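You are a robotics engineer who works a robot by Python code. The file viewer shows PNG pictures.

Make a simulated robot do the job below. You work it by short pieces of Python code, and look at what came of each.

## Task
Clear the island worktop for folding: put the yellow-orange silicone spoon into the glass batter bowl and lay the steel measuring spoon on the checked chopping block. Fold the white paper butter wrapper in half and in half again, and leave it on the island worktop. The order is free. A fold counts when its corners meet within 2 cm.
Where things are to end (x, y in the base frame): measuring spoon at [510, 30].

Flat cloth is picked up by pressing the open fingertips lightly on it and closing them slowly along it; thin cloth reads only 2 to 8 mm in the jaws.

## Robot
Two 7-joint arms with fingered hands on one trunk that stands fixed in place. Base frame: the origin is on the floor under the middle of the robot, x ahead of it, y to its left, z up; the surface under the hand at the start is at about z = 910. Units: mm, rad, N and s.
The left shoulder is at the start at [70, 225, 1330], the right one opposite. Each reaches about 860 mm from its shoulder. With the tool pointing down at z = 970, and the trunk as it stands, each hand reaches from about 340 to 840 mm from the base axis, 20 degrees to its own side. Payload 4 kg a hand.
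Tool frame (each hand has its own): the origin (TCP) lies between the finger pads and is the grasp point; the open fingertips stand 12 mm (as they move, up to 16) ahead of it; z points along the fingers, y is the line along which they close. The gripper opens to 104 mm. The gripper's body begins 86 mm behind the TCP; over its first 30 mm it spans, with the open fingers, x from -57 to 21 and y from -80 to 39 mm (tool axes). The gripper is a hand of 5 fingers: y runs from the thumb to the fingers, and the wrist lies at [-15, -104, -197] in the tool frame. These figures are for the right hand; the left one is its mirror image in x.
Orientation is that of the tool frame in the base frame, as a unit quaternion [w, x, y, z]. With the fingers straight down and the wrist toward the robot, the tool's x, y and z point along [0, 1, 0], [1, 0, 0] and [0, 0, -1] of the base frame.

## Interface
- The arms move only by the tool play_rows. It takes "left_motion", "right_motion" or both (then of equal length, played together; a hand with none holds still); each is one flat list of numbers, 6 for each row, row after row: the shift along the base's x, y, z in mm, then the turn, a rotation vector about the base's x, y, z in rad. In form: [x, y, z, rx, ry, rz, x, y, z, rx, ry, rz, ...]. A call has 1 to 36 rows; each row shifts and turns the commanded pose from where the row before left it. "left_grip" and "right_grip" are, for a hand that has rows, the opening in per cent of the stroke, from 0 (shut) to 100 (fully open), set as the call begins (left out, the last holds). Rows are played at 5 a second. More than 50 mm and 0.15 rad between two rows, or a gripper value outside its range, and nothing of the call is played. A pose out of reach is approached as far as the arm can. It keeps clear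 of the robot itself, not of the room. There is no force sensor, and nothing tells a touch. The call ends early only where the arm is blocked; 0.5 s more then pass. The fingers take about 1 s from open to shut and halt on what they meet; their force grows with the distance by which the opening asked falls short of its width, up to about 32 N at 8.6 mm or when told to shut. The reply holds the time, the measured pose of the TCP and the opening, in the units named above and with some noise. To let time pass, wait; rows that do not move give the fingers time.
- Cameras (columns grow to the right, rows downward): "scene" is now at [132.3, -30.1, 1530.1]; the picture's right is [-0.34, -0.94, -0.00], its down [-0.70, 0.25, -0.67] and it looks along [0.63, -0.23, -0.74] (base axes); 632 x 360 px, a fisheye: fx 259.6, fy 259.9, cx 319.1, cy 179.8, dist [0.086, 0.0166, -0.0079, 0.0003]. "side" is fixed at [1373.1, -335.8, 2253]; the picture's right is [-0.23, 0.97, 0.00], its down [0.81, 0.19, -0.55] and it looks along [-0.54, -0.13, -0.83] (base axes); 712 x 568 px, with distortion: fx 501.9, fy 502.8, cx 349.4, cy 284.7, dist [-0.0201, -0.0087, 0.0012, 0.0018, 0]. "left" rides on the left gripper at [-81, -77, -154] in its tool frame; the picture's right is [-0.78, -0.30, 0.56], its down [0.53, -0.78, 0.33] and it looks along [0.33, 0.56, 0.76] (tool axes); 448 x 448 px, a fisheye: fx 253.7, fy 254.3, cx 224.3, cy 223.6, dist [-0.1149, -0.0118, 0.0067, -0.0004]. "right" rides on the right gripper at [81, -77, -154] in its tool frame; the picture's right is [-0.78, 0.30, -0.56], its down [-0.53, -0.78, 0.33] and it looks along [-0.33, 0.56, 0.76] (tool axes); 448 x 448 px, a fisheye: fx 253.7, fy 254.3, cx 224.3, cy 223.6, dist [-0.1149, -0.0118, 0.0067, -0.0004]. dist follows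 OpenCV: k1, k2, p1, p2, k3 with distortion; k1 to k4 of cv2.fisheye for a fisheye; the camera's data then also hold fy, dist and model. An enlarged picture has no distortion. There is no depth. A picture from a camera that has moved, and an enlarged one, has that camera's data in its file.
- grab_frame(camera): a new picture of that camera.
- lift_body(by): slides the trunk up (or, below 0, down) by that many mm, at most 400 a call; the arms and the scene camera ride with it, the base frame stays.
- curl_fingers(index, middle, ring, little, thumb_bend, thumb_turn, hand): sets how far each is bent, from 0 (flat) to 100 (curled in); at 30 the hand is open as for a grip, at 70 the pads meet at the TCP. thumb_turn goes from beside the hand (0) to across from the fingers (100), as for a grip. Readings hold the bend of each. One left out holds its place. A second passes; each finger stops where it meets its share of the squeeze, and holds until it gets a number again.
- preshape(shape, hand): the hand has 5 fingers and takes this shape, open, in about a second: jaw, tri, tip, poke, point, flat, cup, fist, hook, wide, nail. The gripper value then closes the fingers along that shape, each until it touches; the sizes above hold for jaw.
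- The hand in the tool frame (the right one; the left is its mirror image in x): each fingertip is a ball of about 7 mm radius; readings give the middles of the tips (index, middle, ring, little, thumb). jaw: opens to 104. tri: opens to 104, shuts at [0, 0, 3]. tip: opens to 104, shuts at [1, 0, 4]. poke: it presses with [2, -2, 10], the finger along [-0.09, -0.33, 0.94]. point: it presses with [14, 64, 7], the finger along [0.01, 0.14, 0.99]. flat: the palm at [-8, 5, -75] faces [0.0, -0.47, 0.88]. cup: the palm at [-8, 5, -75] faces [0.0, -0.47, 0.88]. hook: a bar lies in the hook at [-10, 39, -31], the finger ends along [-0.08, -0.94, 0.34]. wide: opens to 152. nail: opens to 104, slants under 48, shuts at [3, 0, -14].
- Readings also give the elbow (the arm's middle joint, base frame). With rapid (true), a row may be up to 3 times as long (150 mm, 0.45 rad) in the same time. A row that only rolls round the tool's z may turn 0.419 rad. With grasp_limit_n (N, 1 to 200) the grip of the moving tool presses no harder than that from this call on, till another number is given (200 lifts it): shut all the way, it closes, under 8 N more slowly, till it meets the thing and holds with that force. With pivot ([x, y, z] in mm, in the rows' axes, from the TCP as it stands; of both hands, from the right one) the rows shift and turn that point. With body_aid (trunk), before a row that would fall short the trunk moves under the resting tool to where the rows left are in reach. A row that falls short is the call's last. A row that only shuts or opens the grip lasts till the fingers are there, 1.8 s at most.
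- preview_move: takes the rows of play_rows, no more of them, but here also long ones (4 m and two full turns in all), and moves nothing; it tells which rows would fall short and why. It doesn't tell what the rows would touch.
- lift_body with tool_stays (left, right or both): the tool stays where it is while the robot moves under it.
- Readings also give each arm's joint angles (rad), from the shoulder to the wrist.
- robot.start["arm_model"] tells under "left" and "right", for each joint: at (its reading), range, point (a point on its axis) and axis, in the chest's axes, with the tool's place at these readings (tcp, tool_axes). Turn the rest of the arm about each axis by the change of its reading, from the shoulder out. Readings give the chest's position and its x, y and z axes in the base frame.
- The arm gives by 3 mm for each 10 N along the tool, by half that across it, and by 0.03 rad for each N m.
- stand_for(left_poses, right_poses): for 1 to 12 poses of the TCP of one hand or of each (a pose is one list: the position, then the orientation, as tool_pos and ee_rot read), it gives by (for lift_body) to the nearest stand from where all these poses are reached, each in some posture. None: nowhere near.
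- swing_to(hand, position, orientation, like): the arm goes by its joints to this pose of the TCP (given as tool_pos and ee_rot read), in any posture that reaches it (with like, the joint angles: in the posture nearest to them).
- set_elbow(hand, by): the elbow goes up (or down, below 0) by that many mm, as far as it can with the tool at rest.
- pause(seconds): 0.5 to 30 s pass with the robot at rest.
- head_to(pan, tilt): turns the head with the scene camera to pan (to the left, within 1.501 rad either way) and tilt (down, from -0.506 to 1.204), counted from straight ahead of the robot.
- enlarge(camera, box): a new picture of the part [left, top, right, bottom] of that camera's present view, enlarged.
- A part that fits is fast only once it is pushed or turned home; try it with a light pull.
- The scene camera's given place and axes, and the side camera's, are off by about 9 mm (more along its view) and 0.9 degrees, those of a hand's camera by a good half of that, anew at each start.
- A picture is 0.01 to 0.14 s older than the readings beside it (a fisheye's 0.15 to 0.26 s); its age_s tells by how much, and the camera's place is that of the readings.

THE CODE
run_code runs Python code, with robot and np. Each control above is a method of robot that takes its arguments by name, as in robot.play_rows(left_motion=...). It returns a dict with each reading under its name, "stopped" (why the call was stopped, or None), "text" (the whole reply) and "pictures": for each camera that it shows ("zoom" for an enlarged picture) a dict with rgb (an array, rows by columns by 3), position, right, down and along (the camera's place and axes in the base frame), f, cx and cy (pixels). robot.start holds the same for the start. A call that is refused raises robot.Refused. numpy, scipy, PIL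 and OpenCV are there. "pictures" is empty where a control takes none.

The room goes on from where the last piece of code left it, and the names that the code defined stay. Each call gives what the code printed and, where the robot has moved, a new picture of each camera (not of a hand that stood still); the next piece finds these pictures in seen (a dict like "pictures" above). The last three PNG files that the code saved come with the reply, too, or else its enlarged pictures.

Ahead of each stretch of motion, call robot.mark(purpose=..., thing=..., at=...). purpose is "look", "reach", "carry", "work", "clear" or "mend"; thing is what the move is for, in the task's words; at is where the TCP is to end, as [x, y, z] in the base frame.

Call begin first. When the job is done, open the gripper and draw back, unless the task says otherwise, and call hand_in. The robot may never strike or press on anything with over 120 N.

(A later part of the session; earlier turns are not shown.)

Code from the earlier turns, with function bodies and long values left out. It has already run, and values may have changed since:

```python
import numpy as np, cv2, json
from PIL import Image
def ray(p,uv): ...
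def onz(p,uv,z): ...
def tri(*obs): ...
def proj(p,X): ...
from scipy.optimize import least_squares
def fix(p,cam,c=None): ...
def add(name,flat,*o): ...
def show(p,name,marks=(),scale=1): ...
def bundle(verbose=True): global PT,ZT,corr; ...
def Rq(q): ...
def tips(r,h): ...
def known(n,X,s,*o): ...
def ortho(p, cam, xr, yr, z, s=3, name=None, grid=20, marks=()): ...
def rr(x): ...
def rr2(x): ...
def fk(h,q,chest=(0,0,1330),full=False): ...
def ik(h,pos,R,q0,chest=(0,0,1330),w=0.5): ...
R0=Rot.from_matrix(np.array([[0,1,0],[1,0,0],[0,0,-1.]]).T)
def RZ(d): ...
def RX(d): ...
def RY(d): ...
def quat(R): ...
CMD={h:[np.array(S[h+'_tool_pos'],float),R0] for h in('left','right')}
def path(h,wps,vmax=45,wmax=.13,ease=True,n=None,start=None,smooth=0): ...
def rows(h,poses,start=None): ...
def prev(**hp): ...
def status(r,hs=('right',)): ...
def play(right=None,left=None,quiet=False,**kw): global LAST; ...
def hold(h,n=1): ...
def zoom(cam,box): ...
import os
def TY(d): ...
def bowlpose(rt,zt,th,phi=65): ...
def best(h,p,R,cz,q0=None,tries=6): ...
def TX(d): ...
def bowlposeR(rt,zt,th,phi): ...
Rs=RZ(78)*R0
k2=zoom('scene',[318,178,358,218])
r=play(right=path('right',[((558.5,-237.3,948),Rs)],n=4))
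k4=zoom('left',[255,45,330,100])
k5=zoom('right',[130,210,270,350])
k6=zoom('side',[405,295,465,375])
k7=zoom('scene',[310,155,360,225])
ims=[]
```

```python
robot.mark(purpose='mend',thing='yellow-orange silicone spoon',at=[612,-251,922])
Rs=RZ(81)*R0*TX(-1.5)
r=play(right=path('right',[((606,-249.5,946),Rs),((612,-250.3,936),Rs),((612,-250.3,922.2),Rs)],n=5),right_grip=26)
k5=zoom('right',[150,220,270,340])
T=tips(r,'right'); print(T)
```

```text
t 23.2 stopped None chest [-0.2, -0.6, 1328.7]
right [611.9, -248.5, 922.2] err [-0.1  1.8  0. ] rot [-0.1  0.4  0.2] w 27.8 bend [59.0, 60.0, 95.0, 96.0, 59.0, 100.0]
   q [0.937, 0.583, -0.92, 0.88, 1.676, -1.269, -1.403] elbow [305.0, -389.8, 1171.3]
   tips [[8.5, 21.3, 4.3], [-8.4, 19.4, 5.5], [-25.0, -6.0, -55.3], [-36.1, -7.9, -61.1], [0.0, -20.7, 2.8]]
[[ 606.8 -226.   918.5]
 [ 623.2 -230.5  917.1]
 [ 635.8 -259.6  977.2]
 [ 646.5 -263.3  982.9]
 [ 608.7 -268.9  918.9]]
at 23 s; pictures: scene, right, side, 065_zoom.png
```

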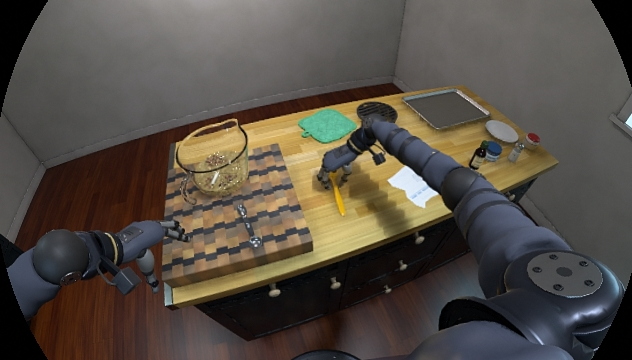

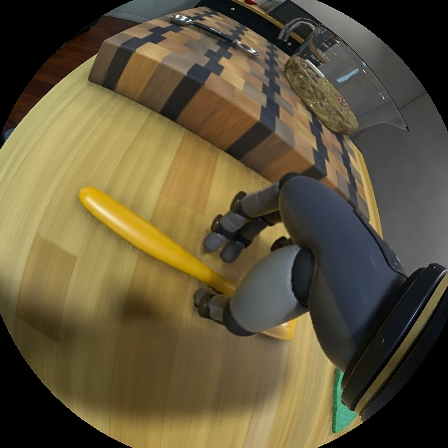

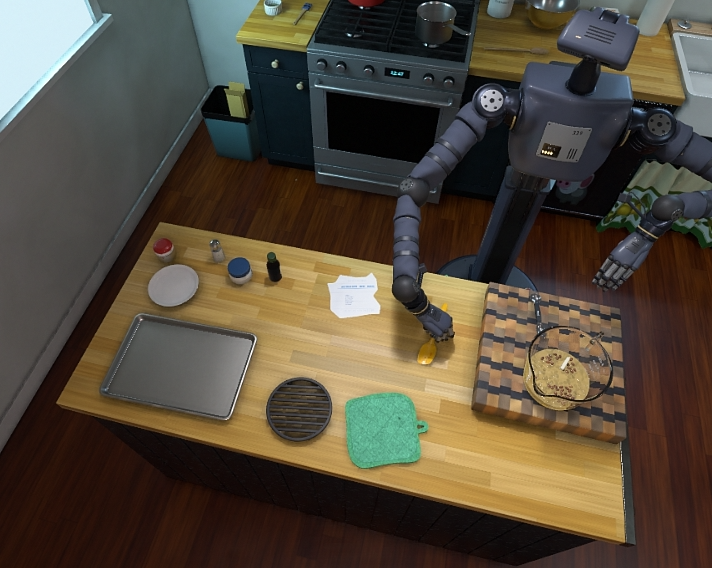

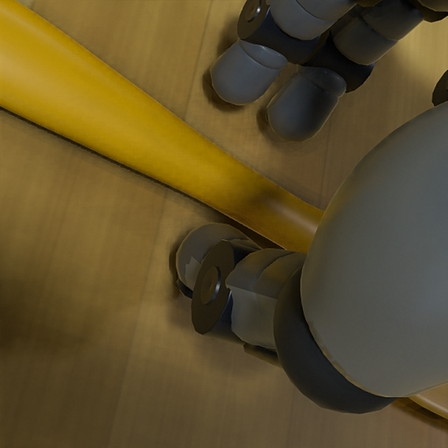

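```python
r=play(right=[(CMD['right'][0]+[0,-1.5,-.3],Rs)]*3,right_grip=0,grasp_limit_n=16)
k5=zoom('right',[150,220,270,340])
T=tips(r,'right'); print(T)
```

```text
t 24.3 stopped None chest [-0.6, -0.3, 1328.7]
right [611.6, -250.3, 923.4] err [-0.4  1.5  1.5] rot [-0.2  0.   0.2] w 12.9 bend [65.0, 65.0, 95.0, 97.0, 64.0, 100.0]
   q [0.937, 0.586, -0.92, 0.883, 1.676, -1.267, -1.405] elbow [305.9, -392.4, 1170.3]
   tips [[9.2, 13.1, 3.7], [-9.3, 12.6, 4.0], [-23.8, -7.4, -56.2], [-35.8, -8.1, -63.0], [0.3, -17.0, 3.4]]
[[ 604.5 -235.9  920. ]
 [ 622.7 -239.2  919.7]
 [ 633.8 -262.5  979.4]
 [ 645.5 -265.2  986.2]
 [ 608.7 -267.   919.6]]
at 24 s; pictures: scene, right, side, 068_zoom.png
```

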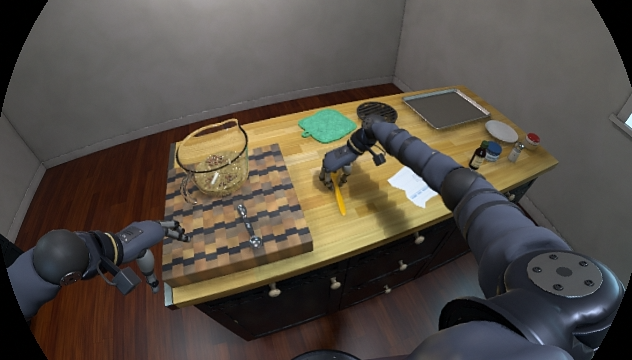

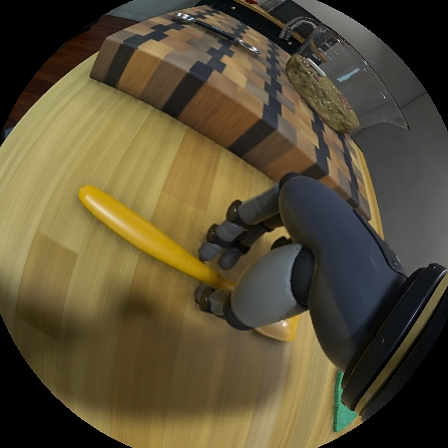

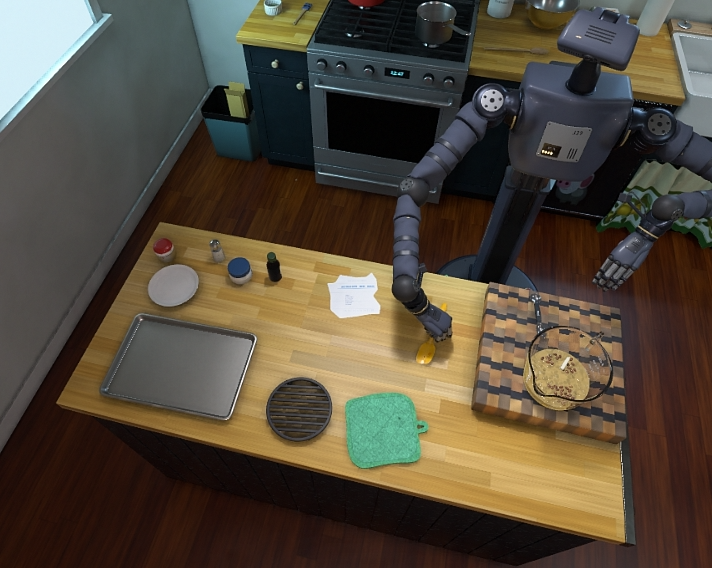

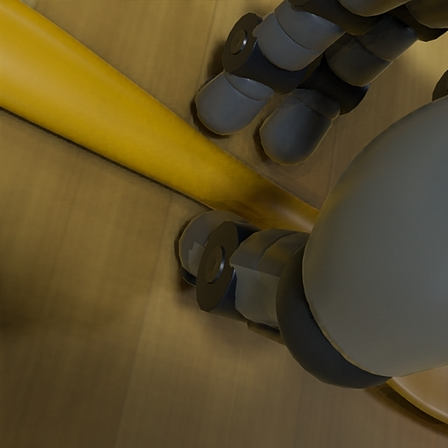

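```python
r=play(right=[(CMD['right'][0]+[0,0,.6],Rs)]*3,right_grip=0,grasp_limit_n=22)
k5=zoom('right',[150,220,270,340])
T=tips(r,'right'); print(T)
k4=zoom('left',[255,45,330,100])
```

```text
t 25.0 stopped None chest [-0.5, -0.1, 1328.7]
right [612.0, -250.5, 923.8] err [0.  1.3 1.3] rot [-0.2  0.1  0.2] w 14.4 bend [66.0, 66.0, 97.0, 98.0, 63.0, 100.0]
   q [0.939, 0.585, -0.918, 0.88, 1.676, -1.271, -1.407] elbow [305.9, -392.4, 1170.3]
   tips [[9.4, 12.1, 3.9], [-8.3, 13.0, 3.9], [-25.0, -5.5, -59.4], [-35.7, -8.6, -65.7], [0.3, -17.0, 3.4]]
[[ 604.6 -237.   920.2]
 [ 622.2 -238.8  920.2]
 [ 635.8 -261.1  983. ]
 [ 645.8 -265.9  989.2]
 [ 609.1 -267.2  920. ]]
at 25 s; pictures: scene, side, 071_zoom.png, 072_zoom.png
```

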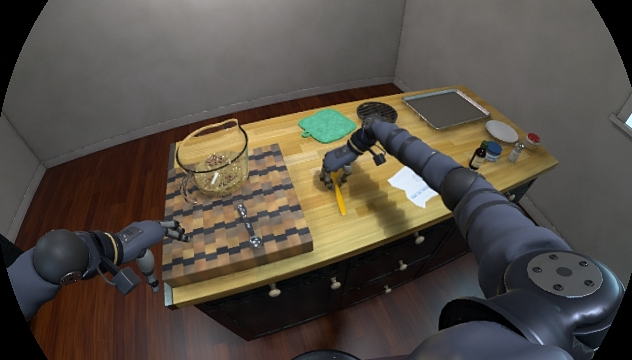

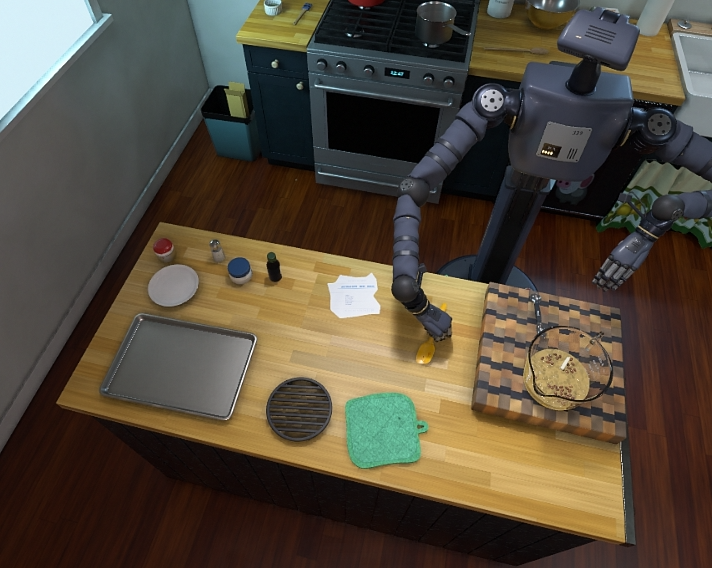

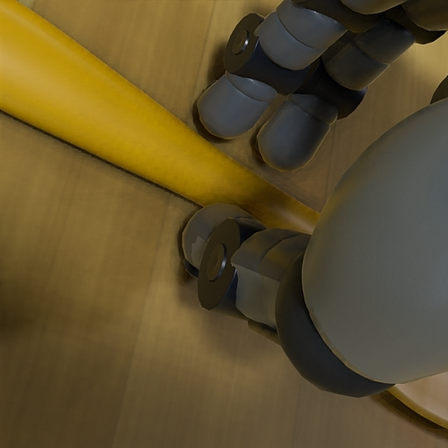

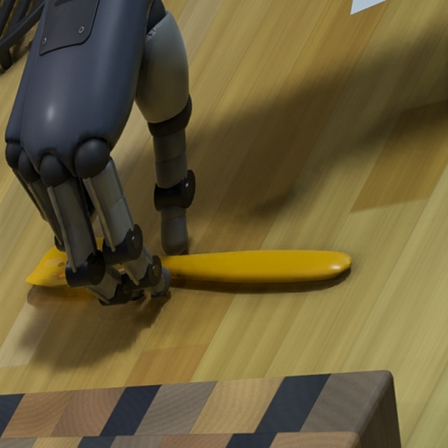

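```python
r=play(right=[(CMD['right'][0]+[0,0,1.0],Rs)]*3,right_grip=0,grasp_limit_n=14)
k5=zoom('right',[150,220,270,340])
T=tips(r,'right'); print(T)
k4=zoom('left',[255,45,330,100])
```

```text
t 26.1 stopped None chest [-0.5, -0.2, 1328.7]
right [611.8, -251.2, 924.2] err [-0.2  0.6  0.7] rot [-0.3  0.1  0.2] w 11.6 bend [67.0, 66.0, 98.0, 98.0, 65.0, 100.0]
   q [0.939, 0.586, -0.92, 0.883, 1.676, -1.271, -1.403] elbow [305.9, -392.4, 1170.3]
   tips [[8.1, 11.1, 4.1], [-9.3, 11.1, 4.1], [-25.5, -5.8, -59.9], [-36.7, -6.9, -65.4], [-0.1, -15.4, 2.9]]
[[ 605.5 -238.9  920.3]
 [ 622.7 -241.6  920.3]
 [ 636.  -262.   983.9]
 [ 646.9 -265.   989.4]
 [ 609.5 -266.4  921. ]]
at 26 s; pictures: scene, right, side, 075_zoom.png, 076_zoom.png
```

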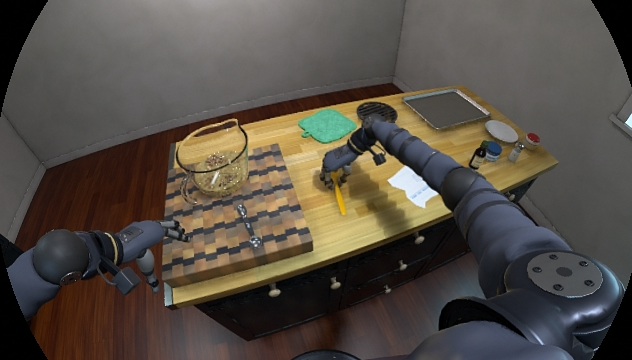

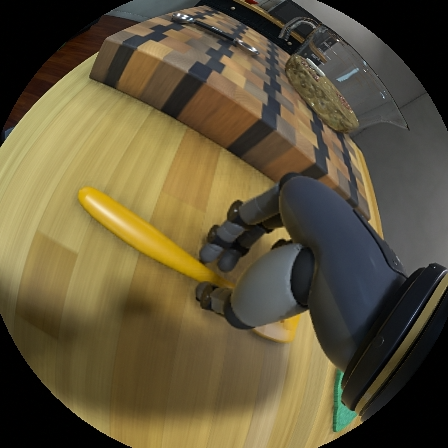

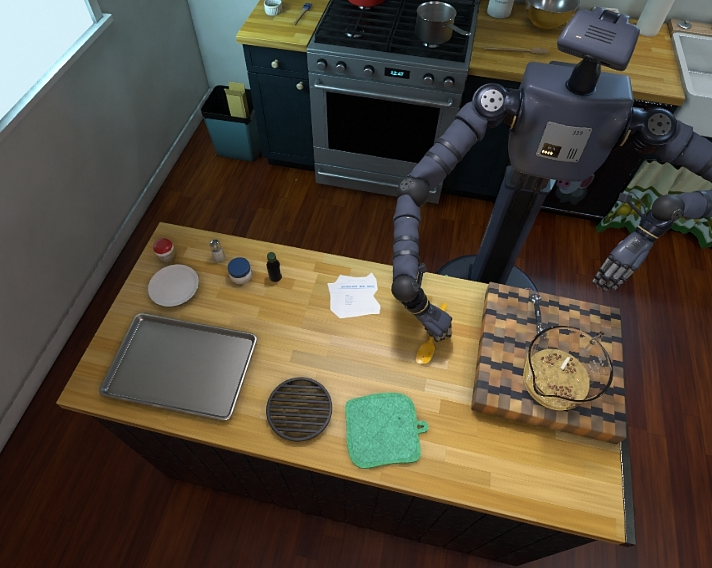

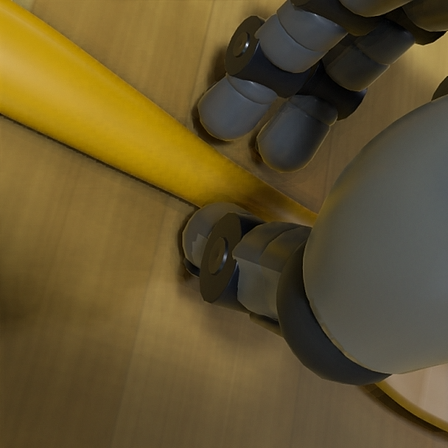

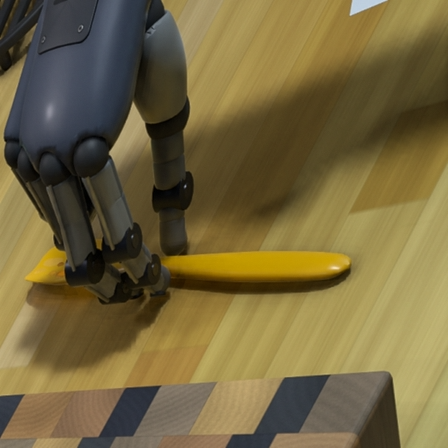

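```python
robot.mark(purpose='carry',thing='yellow-orange silicone spoon',at=[710,104,1056])
r=play(right=path('right',[(CMD['right'][0]+[0,0,26],Rs)],n=4))
k5=zoom('right',[150,220,270,340])
k4=zoom('left',[255,45,330,100])
```

```text
t 27.4 stopped None chest [-0.1, -0.5, 1328.7]
right [611.6, -251.9, 950.7] err [-0.4 -0.1  1.2] rot [-0.2  0.1  0.2] w 0.0 bend [69.0, 71.0, 95.0, 96.0, 70.0, 100.0]
   q [0.958, 0.616, -0.909, 0.949, 1.67, -1.299, -1.346] elbow [304.6, -401.5, 1179.1]
   tips [[9.3, 5.3, 4.9], [-9.4, 4.3, 3.9], [-25.1, -6.4, -55.2], [-36.0, -8.4, -62.6], [0.7, -7.5, 2.5]]
at 27 s; pictures: scene, right, side, 079_zoom.png, 080_zoom.png
```

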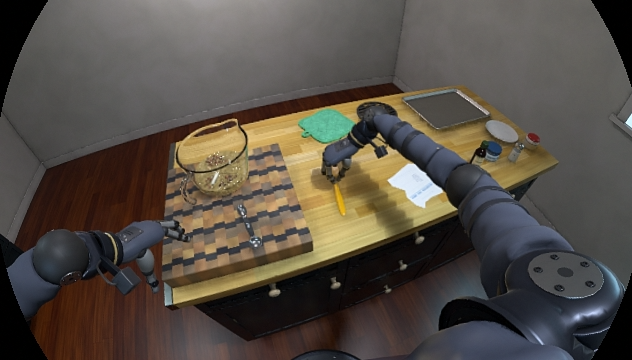

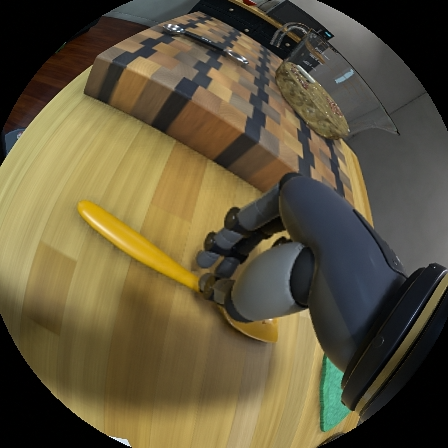

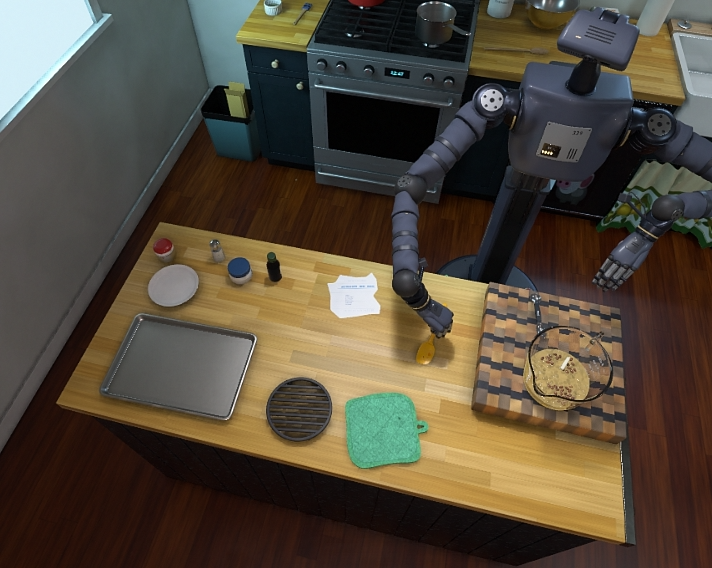

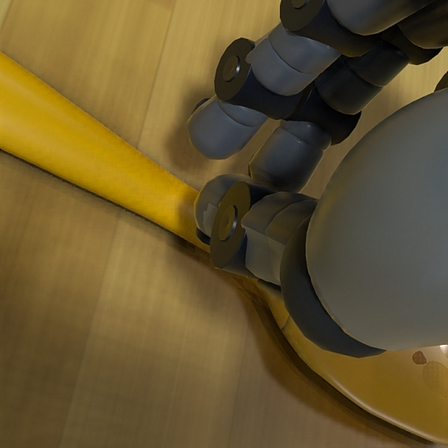

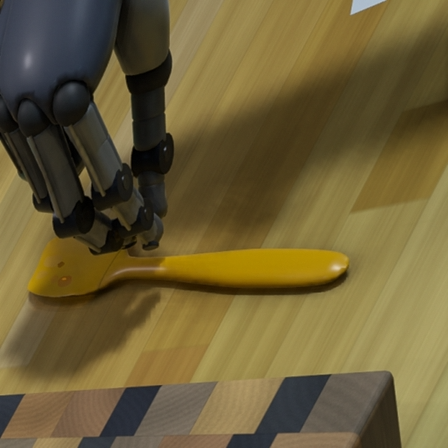

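```python
robot.mark(purpose='mend',thing='yellow-orange silicone spoon',at=[606,-250,905])
r=robot.preshape(shape='nail',hand='right'); status(r)
k6=zoom('side',[405,295,465,375]); k7=zoom('scene',[310,155,360,225]); k5=zoom('right',[70,190,300,360]); k4=zoom('left',[255,45,330,100])
ims=[]
for p,c in((k4,'left'),(k5,'right'),(k6,'side'),(k7,'scene')):
    ortho(p,c,(485,730),(-305,-205),915,3,'t.png',grid=10); ims.append(np.array(Image.open('t.png')))
os.remove('t.png')
Image.fromarray(np.hstack(ims)).save('o1.png')
```

```text
t 28.3 stopped None chest [-0.1, -0.5, 1328.7]
right [611.7, -251.6, 950.8] err [-0.3  0.2  1.3] rot [-0.2  0.1  0.2] w 96.9 bend [32.0, 92.0, 95.0, 96.0, 35.0, 98.0]
   q [0.958, 0.616, -0.909, 0.949, 1.672, -1.299, -1.346] elbow [304.6, -401.5, 1179.1]
   tips [[2.2, 57.2, 3.0], [-8.7, -5.5, -43.7], [-25.1, -6.4, -55.2], [-36.0, -8.4, -62.6], [-0.5, -56.4, 2.2]]
at 29 s; pictures: scene, right, side, o1.png
```

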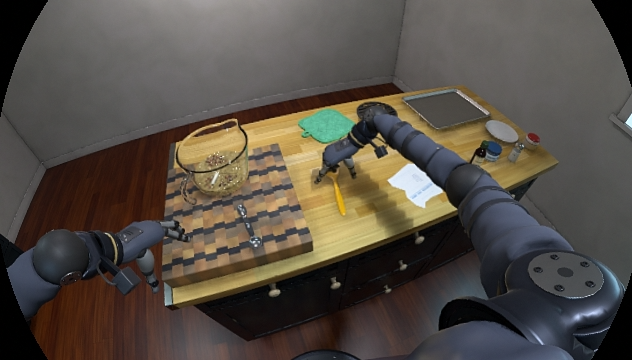

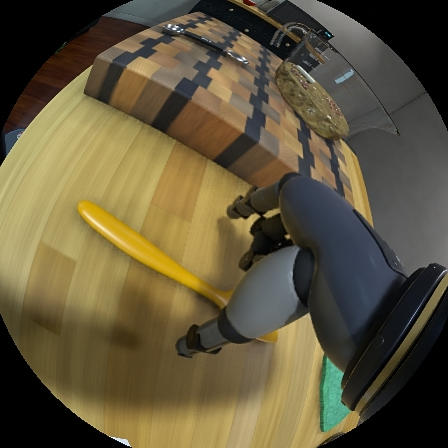

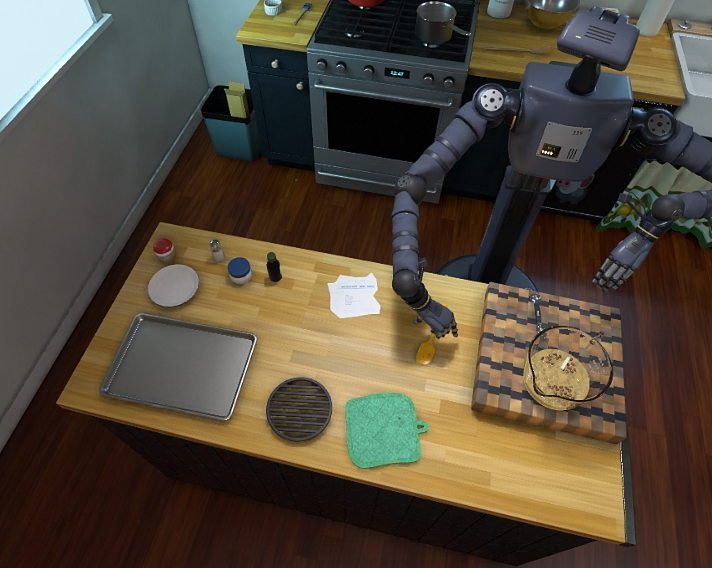

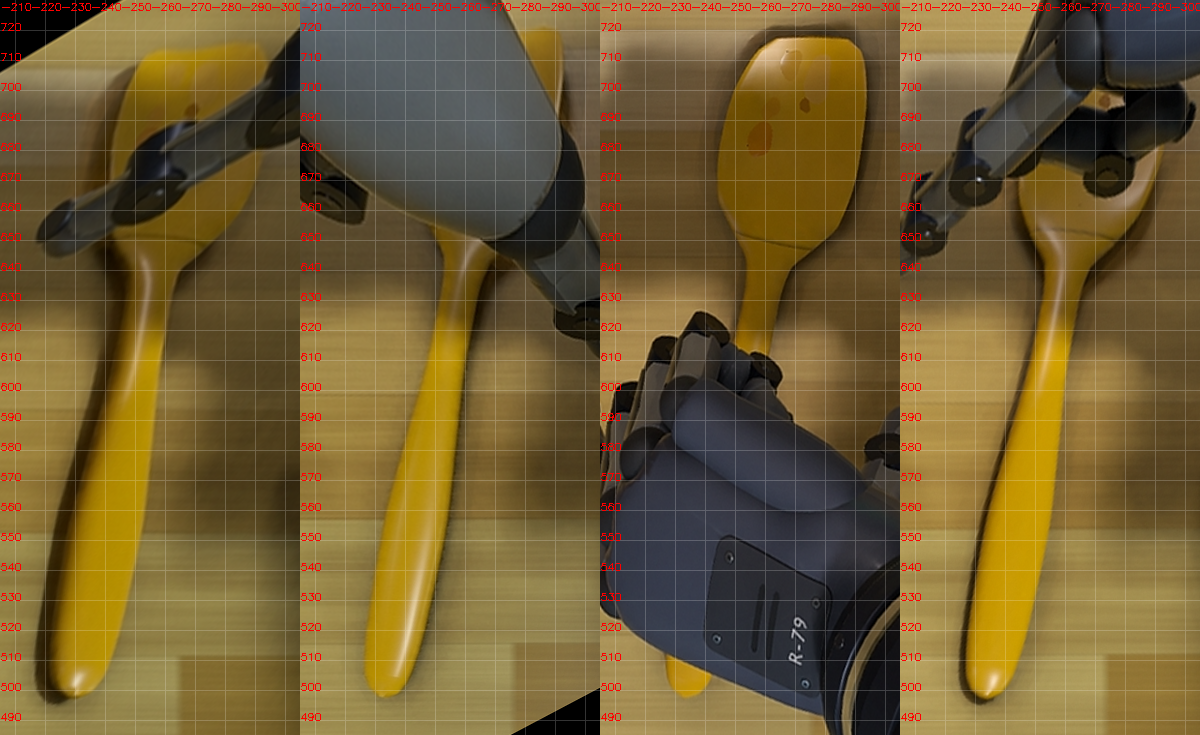

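```python
Rs=RZ(81)*R0
r=play(right=path('right',[((608,-250,932),Rs)],n=4),right_grip=23)
T=tips(r,'right'); print(T)
k5=zoom('right',[150,200,290,340]); k4=zoom('left',[255,45,330,100])
```

```text
t 29.9 stopped None chest [-0.1, -0.5, 1328.7]
right [607.2, -249.4, 931.8] err [-0.8  0.6 -0.2] rot [-0.  -0.1  0.2] w 35.3 bend [71.0, 93.0, 95.0, 96.0, 42.0, 100.0]
   q [0.934, 0.609, -0.92, 0.953, 1.646, -1.271, -1.347] elbow [302.8, -400.4, 1168.4]
   tips [[2.5, 20.9, -14.5], [-8.9, -2.7, -47.3], [-25.1, -6.4, -55.2], [-36.0, -8.4, -62.6], [2.1, -23.5, -15.0]]
[[ 607.9 -228.4  946.3]
 [ 615.5 -253.4  979.1]
 [ 630.9 -259.6  987. ]
 [ 641.4 -263.2  994.5]
 [ 601.5 -272.3  946.8]]
at 30 s; pictures: scene, right, side, 089_zoom.png, 090_zoom.png
```

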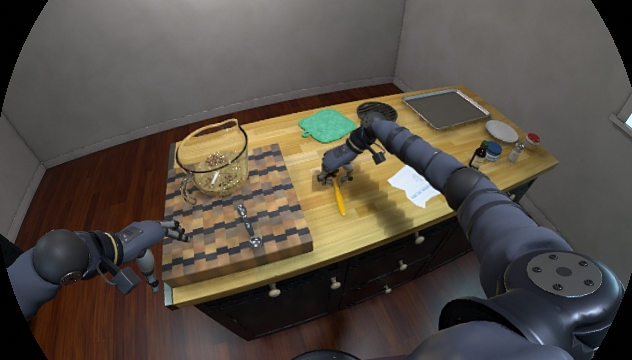

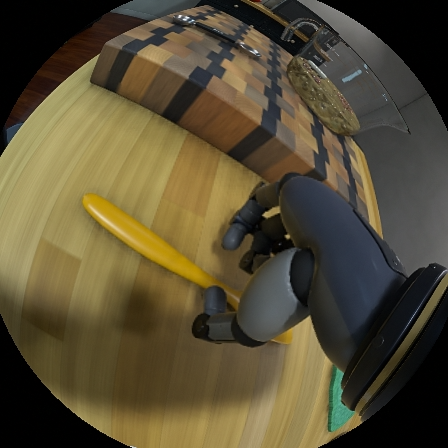

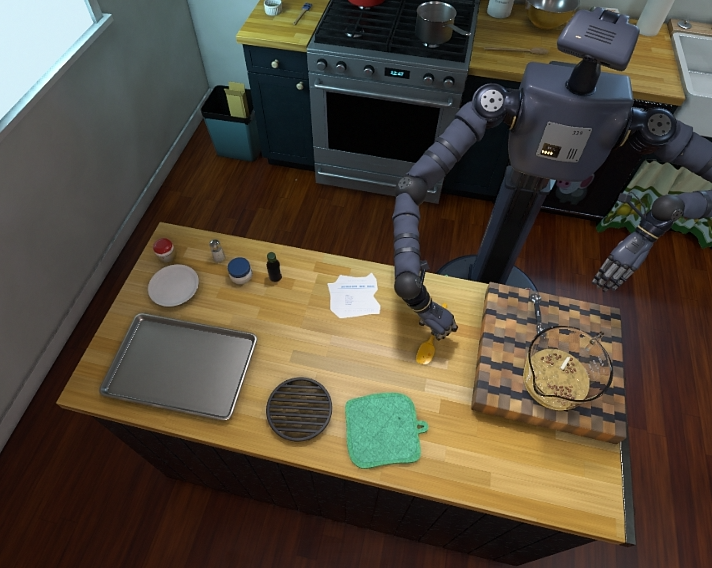

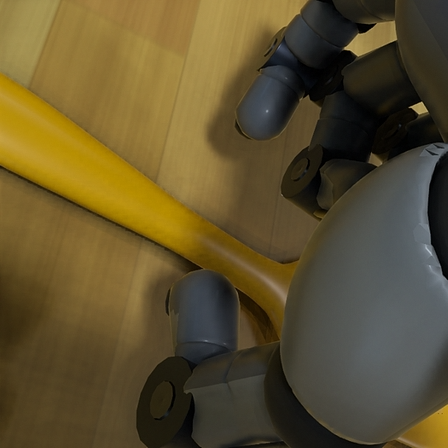

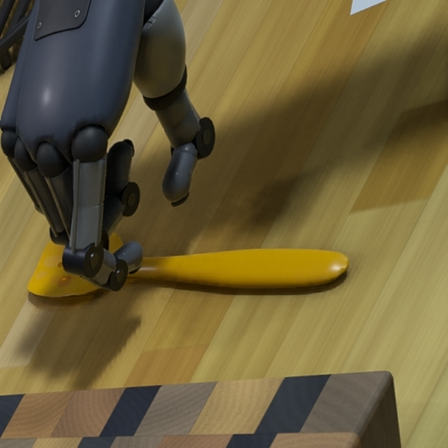

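```python
r=play(right=path('right',[((609.5,-249.5,905.5),Rs)],n=4))
T=tips(r,'right'); print(T)
k5=zoom('right',[170,210,290,330]); k4=zoom('left',[255,45,330,100])
```

```text
t 31.4 stopped None chest [-0.5, 0.7, 1330.7]
right [608.6, -249.7, 905.2] err [-0.9 -0.2 -0.3] rot [-0.  -0.1  0.2] w 24.4 bend [72.0, 93.0, 95.0, 96.0, 50.0, 100.0]
   q [0.927, 0.571, -0.948, 0.86, 1.667, -1.234, -1.421] elbow [306.9, -388.5, 1167.3]
   tips [[2.7, 18.8, -13.8], [-8.9, -3.9, -46.8], [-25.1, -6.4, -55.2], [-36.0, -8.4, -62.6], [2.4, -20.5, -15.7]]
[[ 608.8 -230.7  919. ]
 [ 616.7 -254.9  952. ]
 [ 632.3 -259.9  960.4]
 [ 642.8 -263.5  967.9]
 [ 603.  -269.6  920.9]]
at 31 s; pictures: scene, right, side, 093_zoom.png, 094_zoom.png
```

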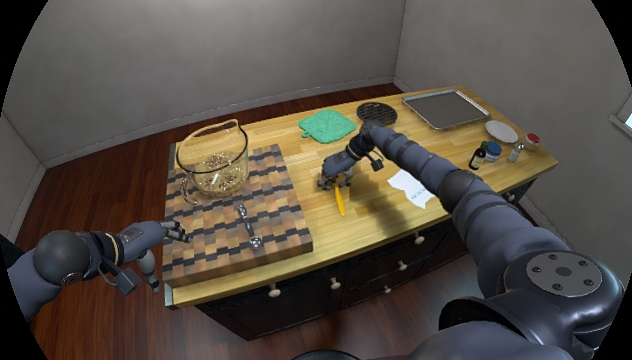

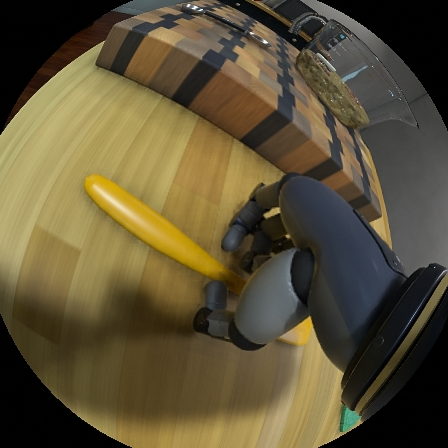

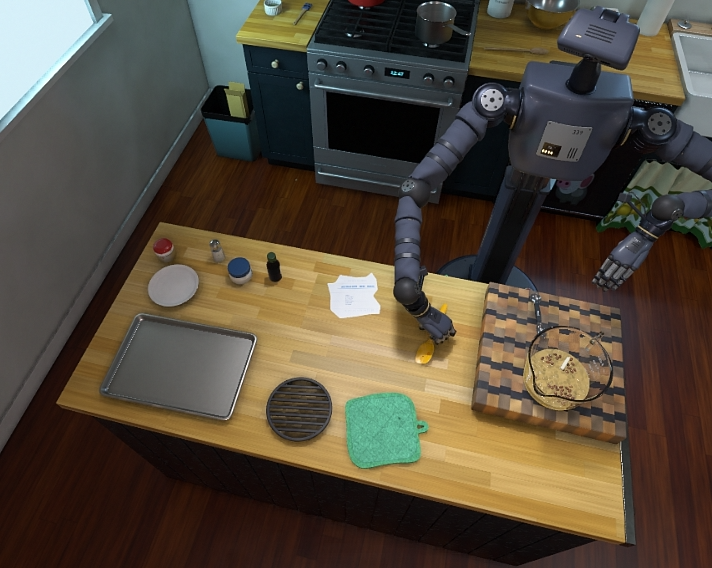

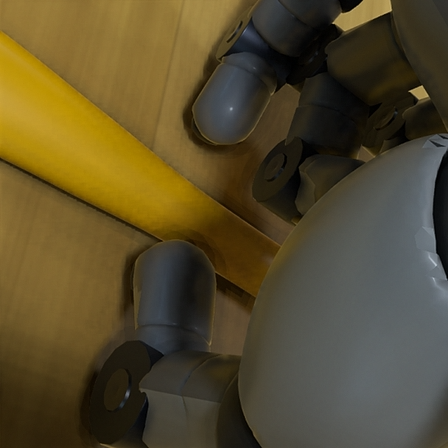

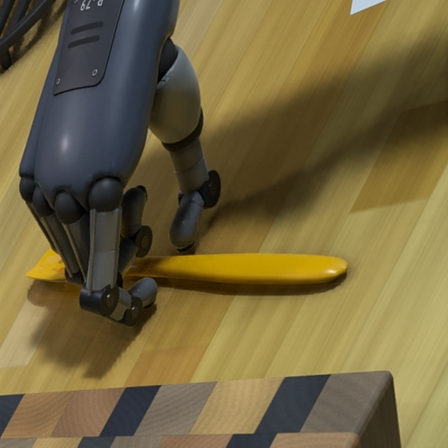

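```python
r=play(right=[(CMD['right'][0]+[0,0,-1.5],Rs)]*2)
print(tips(r,'right')[[0,4]])
r=play(right=hold('right'),right_grip=0,grasp_limit_n=5)
T=tips(r,'right'); print(T[[0,4]])
k5=zoom('right',[170,210,290,330]); k4=zoom('left',[255,45,330,100])
```

```text
t 31.9 stopped None chest [-0.1, 0.8, 1330.6]
right [609.4, -249.6, 904.5] err [-0.1 -0.1  0.5] rot [-0.  -0.1  0.2] w 23.9 bend [72.0, 93.0, 95.0, 96.0, 50.0, 100.0]
   q [0.925, 0.567, -0.948, 0.853, 1.667, -1.232, -1.426] elbow [304.5, -390.7, 1170.8]
   tips [[2.7, 18.8, -13.8], [-8.9, -3.9, -46.8], [-25.1, -7.8, -56.1], [-36.0, -8.4, -62.6], [2.4, -20.5, -15.7]]
[[ 609.6 -230.6  918.3]
 [ 603.8 -269.5  920.2]]
t 33.3 stopped None chest [0.0, 0.6, 1330.6]
right [609.6, -250.1, 904.8] err [ 0.1 -0.6  0.8] rot [-0.  -0.1  0.2] w 13.6 bend [74.0, 95.0, 97.0, 98.0, 50.0, 100.0]
   q [0.925, 0.567, -0.948, 0.853, 1.667, -1.232, -1.426] elbow [304.5, -390.7, 1170.8]
   tips [[2.4, 12.9, -14.1], [-8.5, -2.9, -50.7], [-25.0, -6.9, -59.2], [-35.7, -8.4, -64.4], [2.9, -17.3, -14.5]]
[[ 609.2 -237.   918.9]
 [ 604.  -266.7  919.3]]
at 33 s; pictures: scene, right, side, 098_zoom.png, 099_zoom.png
```

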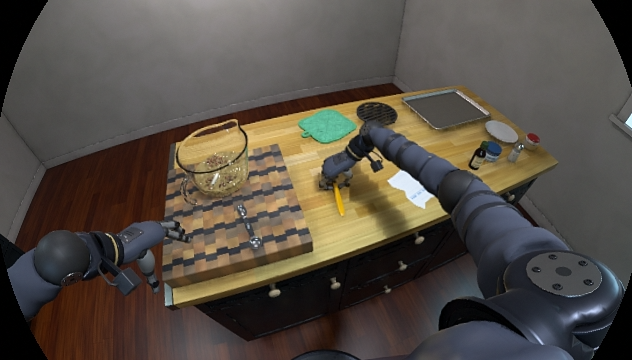

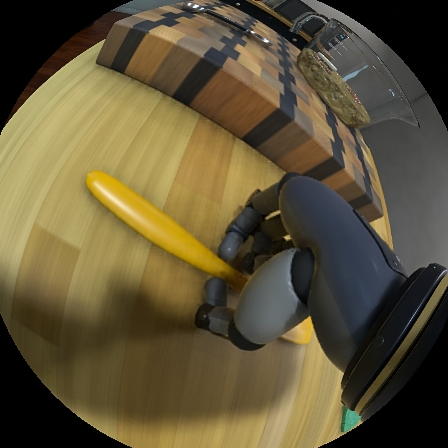

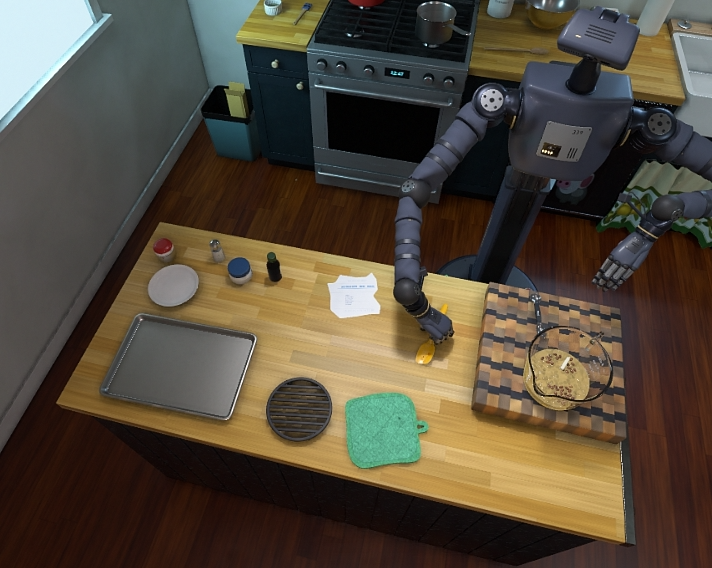

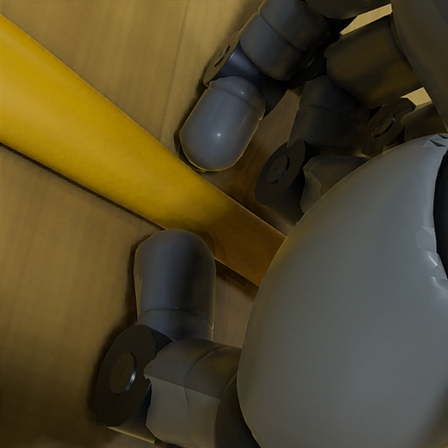

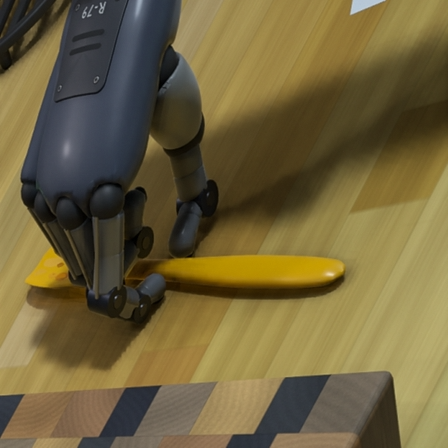

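```python
r=play(right=hold('right',4))
T=tips(r,'right'); print(T[[0,4]])
k5=zoom('right',[195,230,255,310]); k7=zoom('scene',[320,165,355,200])
```

```text
t 34.3 stopped None chest [0.0, 0.7, 1330.6]
right [609.7, -249.9, 904.9] err [ 0.2 -0.4  0.9] rot [-0.  -0.1  0.2] w 13.4 bend [74.0, 100.0, 100.0, 100.0, 50.0, 100.0]
   q [0.925, 0.567, -0.948, 0.852, 1.669, -1.232, -1.426] elbow [304.5, -390.7, 1170.8]
   tips [[3.2, 13.2, -13.6], [-8.5, -1.8, -57.3], [-25.1, -6.4, -62.8], [-36.4, -6.3, -68.6], [2.9, -17.3, -14.5]]
[[ 608.5 -236.4  918.5]
 [ 604.1 -266.5  919.4]]
at 34 s; pictures: scene, side, 102_zoom.png, 103_zoom.png
```

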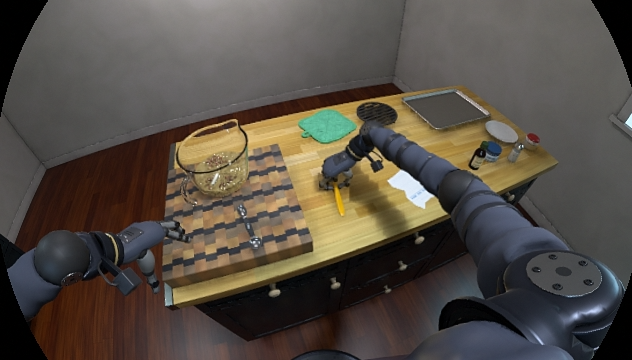

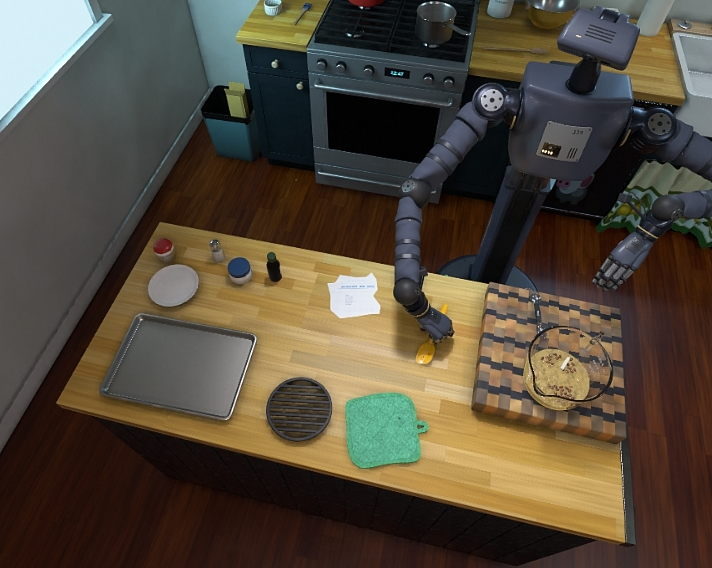

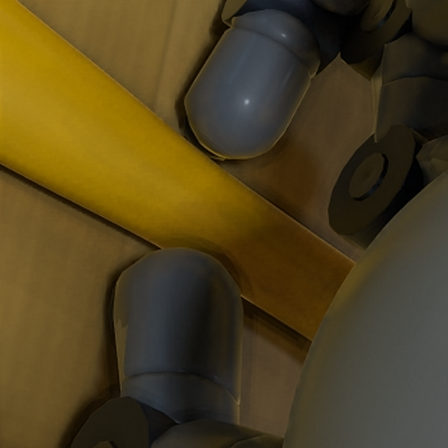

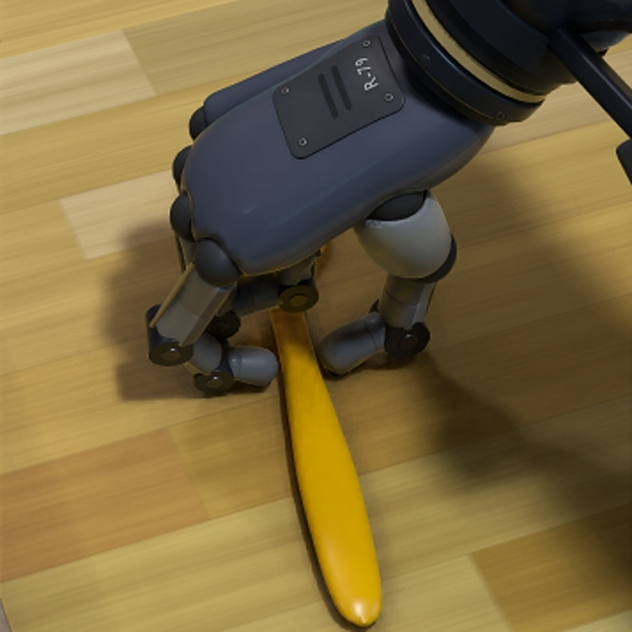

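```python
robot.mark(purpose='carry',thing='yellow-orange silicone spoon',at=[710,104,1045])
p0=CMD['right'][0].copy()
r=play(right=[(p0+[0,0,z],Rs) for z in(3,9,17,25)])
k5=zoom('right',[150,200,290,340]); k4=zoom('left',[255,45,330,100]); k7=zoom('scene',[305,150,365,220])
```

```text
t 35.5 stopped None chest [0.1, 0.8, 1331.0]
right [610.7, -248.9, 929.9] err [1.2 0.6 0.9] rot [-0.  -0.1  0.3] w 13.3 bend [74.0, 100.0, 100.0, 100.0, 50.0, 100.0]
   q [0.942, 0.6, -0.939, 0.929, 1.662, -1.26, -1.365] elbow [304.8, -397.6, 1177.1]
   tips [[3.2, 13.2, -13.6], [-8.5, -1.8, -57.3], [-25.1, -5.4, -63.9], [-36.4, -6.3, -68.6], [3.7, -16.9, -13.5]]
at 36 s; pictures: scene, right, side, 106_zoom.png, 107_zoom.png, 108_zoom.png
```

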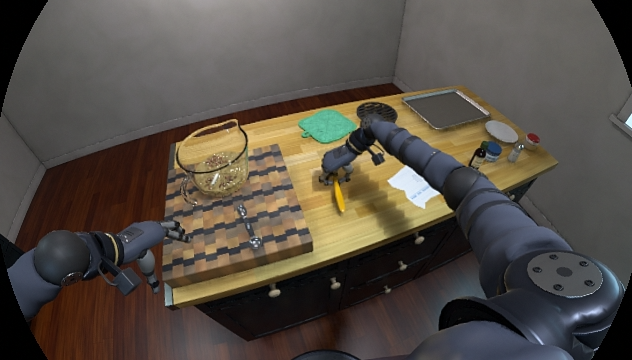

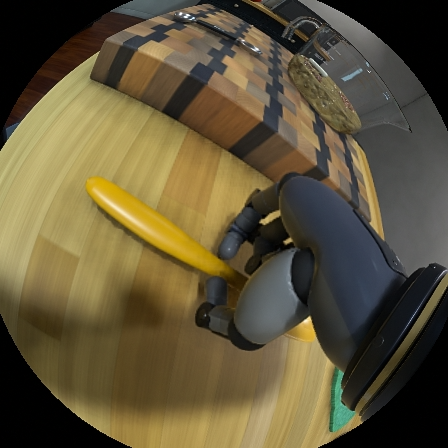

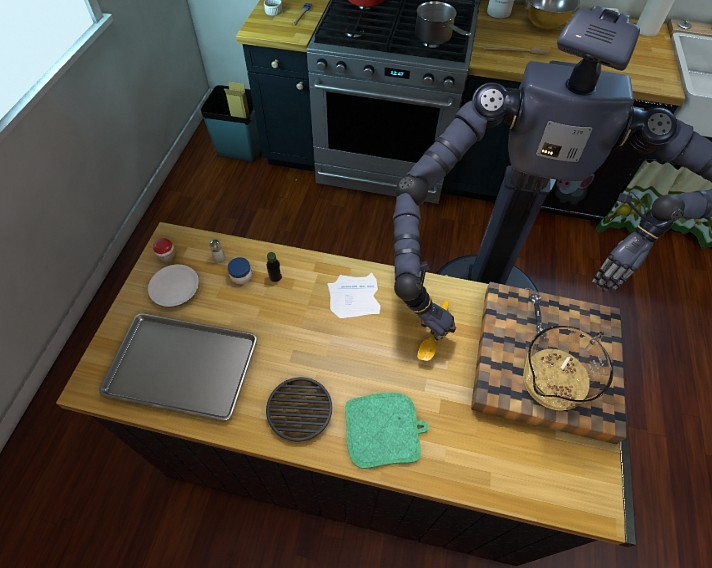

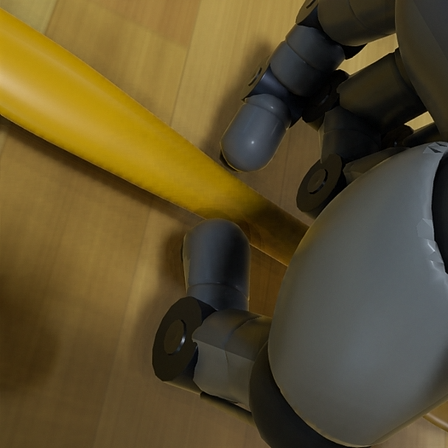

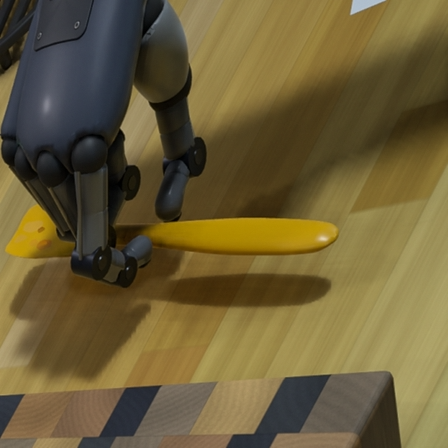

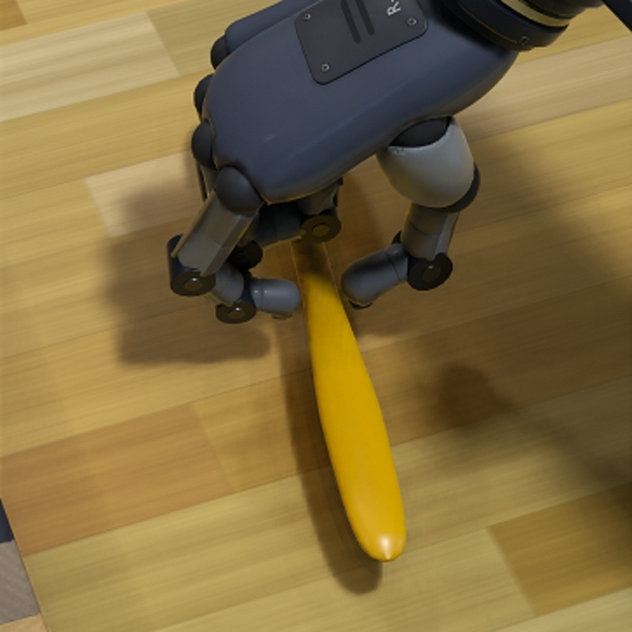

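```python
s=least_squares(rr,[720,80,1100,100]); print('rim',s.x,np.std(s.fun)); s2=least_squares(rr2,[720,90,1010,80]); print('batter',s2.x)
BC=s.x[:2]
GT=np.array([3,-2,-10.])
def sp(rg,zg,th,phi=-80):
    d=np.array([np.cos(np.radians(phi)),np.sin(np.radians(phi)),0])
    R=RZ(phi+90)*R0*TY(th)
    return np.array([*BC,zg])+rg*d-R.apply(GT),R
print(sp(-25,1062,35)[1].as_matrix().round(2).tolist())
p0=CMD['right'][0].copy()
pp=path('right',[(p0+[0,0,12],Rs)],n=1,ease=False)
pp+=path('right',[((615,-235,1060),RZ(76)*R0),((650,-120,1135),RZ(48)*R0),sp(-15,1142,0)],start=pp[-1],vmax=32,wmax=.1,smooth=1.5)
pp2=path('right',[sp(-24,1122,16),sp(-25,1094,33)],start=pp[-1],vmax=20,wmax=.1)
print(len(pp),len(pp2))
for p,R in pp+pp2:
    tipp=p+R.apply([3-112,-2,-10]); endp=p+R.apply([3+107,-2,-10]); print(p,'tip',tipp,round(np.linalg.norm(tipp[:2]-BC)),'end',endp,round(np.linalg.norm(endp[:2]-BC)))
r=prev(right=pp+pp2+[sp(-25,1062,35)])
```

```text
rim [ 718.4   78.3 1099.4  102.1] 1.470826418648826
batter [ 721.4   77.  1016.8   78.7]
[[-0.14, 0.98, -0.1], [0.81, 0.17, 0.56], [0.57, 0.0, -0.82]]
18 8
[ 609.5 -249.5  941. ] tip [ 716.8 -268.5  951. ] 347 end [ 500.5 -234.3  951. ] 381
[ 610.3 -247.4  958.3] tip [ 717.4 -267.8  968.3] 346 end [ 501.5 -230.8  968.3] 378
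[ 611.8 -243.6  989.7] tip [ 718.3 -266.4  999.7] 345 end [ 503.4 -224.4  999.7] 371
[ 613.4 -239.1 1020.7] tip [ 719.4 -264.4 1030.7] 343 end [ 505.5 -217.5 1030.7] 365
[ 616.4 -229.7 1047.5] tip [ 721.9 -257.5 1057.5] 336 end [ 509.1 -205.7 1057.5] 353
[ 621.1 -214.8 1069.6] tip [ 724.  -250.9 1079.6] 329 end [ 516.1 -182.  1079.6] 330
[ 627.5 -193.9 1086.8] tip [ 726.3 -240.1 1096.8] 318 end [ 526.2 -150.9 1096.8] 299
[ 634.6 -170.6 1102. ] tip [ 728.3 -226.3 1112. ] 305 end [ 538.1 -117.8 1112. ] 266
[ 641.8 -147.  1116.6] tip [ 729.5 -211.7 1126.6] 290 end [ 551.   -84.9 1126.6] 234
[ 649.7 -121.6 1127. ] tip [ 730.6 -194.6 1137. ] 273 end [ 565.5  -50.8 1137. ] 200
[ 658.4  -94.2 1132.9] tip [ 732.  -174.7 1142.9] 253 end [ 581.3  -15.7 1142.9] 166
[ 667.9  -64.8 1134.2] tip [ 733.5 -151.9 1144.2] 231 end [ 598.6   20.6 1144.2] 133
[ 677.7  -34.6 1133.8] tip [ 734.7 -127.5 1143.8] 207 end [ 616.8   57.  1143.8] 104
[ 687.5   -4.5 1133.4] tip [ 735.4 -102.4 1143.4] 182 end [ 635.5   92.5 1143.4] 84
[ 697.3   25.7 1132.9] tip [ 735.7  -76.3 1142.9] 156 end [ 654.7  127.1 1142.9] 80
[ 707.1   55.8 1132.5] tip [ 735.7  -49.4 1142.5] 129 end [ 674.3  160.9 1142.5] 94
[ 714.9   79.9 1132.2] tip [ 735.4  -27.1 1142.2] 107 end [ 690.2  187.2 1142.2] 112
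[ 718.3   90.5 1132. ] tip [ 735.3  -17.2 1142. ] 97 end [ 697.2  198.5 1142. ] 122
[ 718.    92.5 1128.5] tip [ 735.   -15.6 1133.4] 95 end [ 697.   199.9 1143.7] 123
[ 717.3   96.1 1122.2] tip [ 734.3  -12.  1117.7] 92 end [ 696.7  201.8 1146.8] 125
[ 716.7   99.7 1116. ] tip [ 733.6   -7.6 1102. ] 87 end [ 696.5  202.9 1149.6] 127
[ 716.2  102.5 1109.2] tip [ 732.8   -3.1 1085.9] 83 end [ 696.5  202.6 1151.7] 126
[ 716.   103.7 1101.2] tip [ 732.2    0.4 1068.8] 79 end [ 697.   199.7 1152.3] 123
[ 715.8  104.9 1093.2] tip [ 731.4    4.6 1052. ] 75 end [ 697.6  196.2 1152.6] 120
[ 715.6  105.8 1086.8] tip [ 730.7    8.6 1038.7] 71 end [ 698.2  192.9 1152.4] 116
[ 715.5  106.2 1084. ] tip [ 730.4   10.5 1033. ] 69 end [ 698.5  191.3 1152.3] 115
every row is in reach
right fingertips at the last pose, as now bent (base frame): [[730.0, 104.0, 1064.0], [721.0, 67.0, 1093.0], [721.0, 49.0, 1090.0], [722.0, 38.0, 1088.0], [700.0, 98.0, 1065.0]]
at 36 s; pictures: scene, side
```

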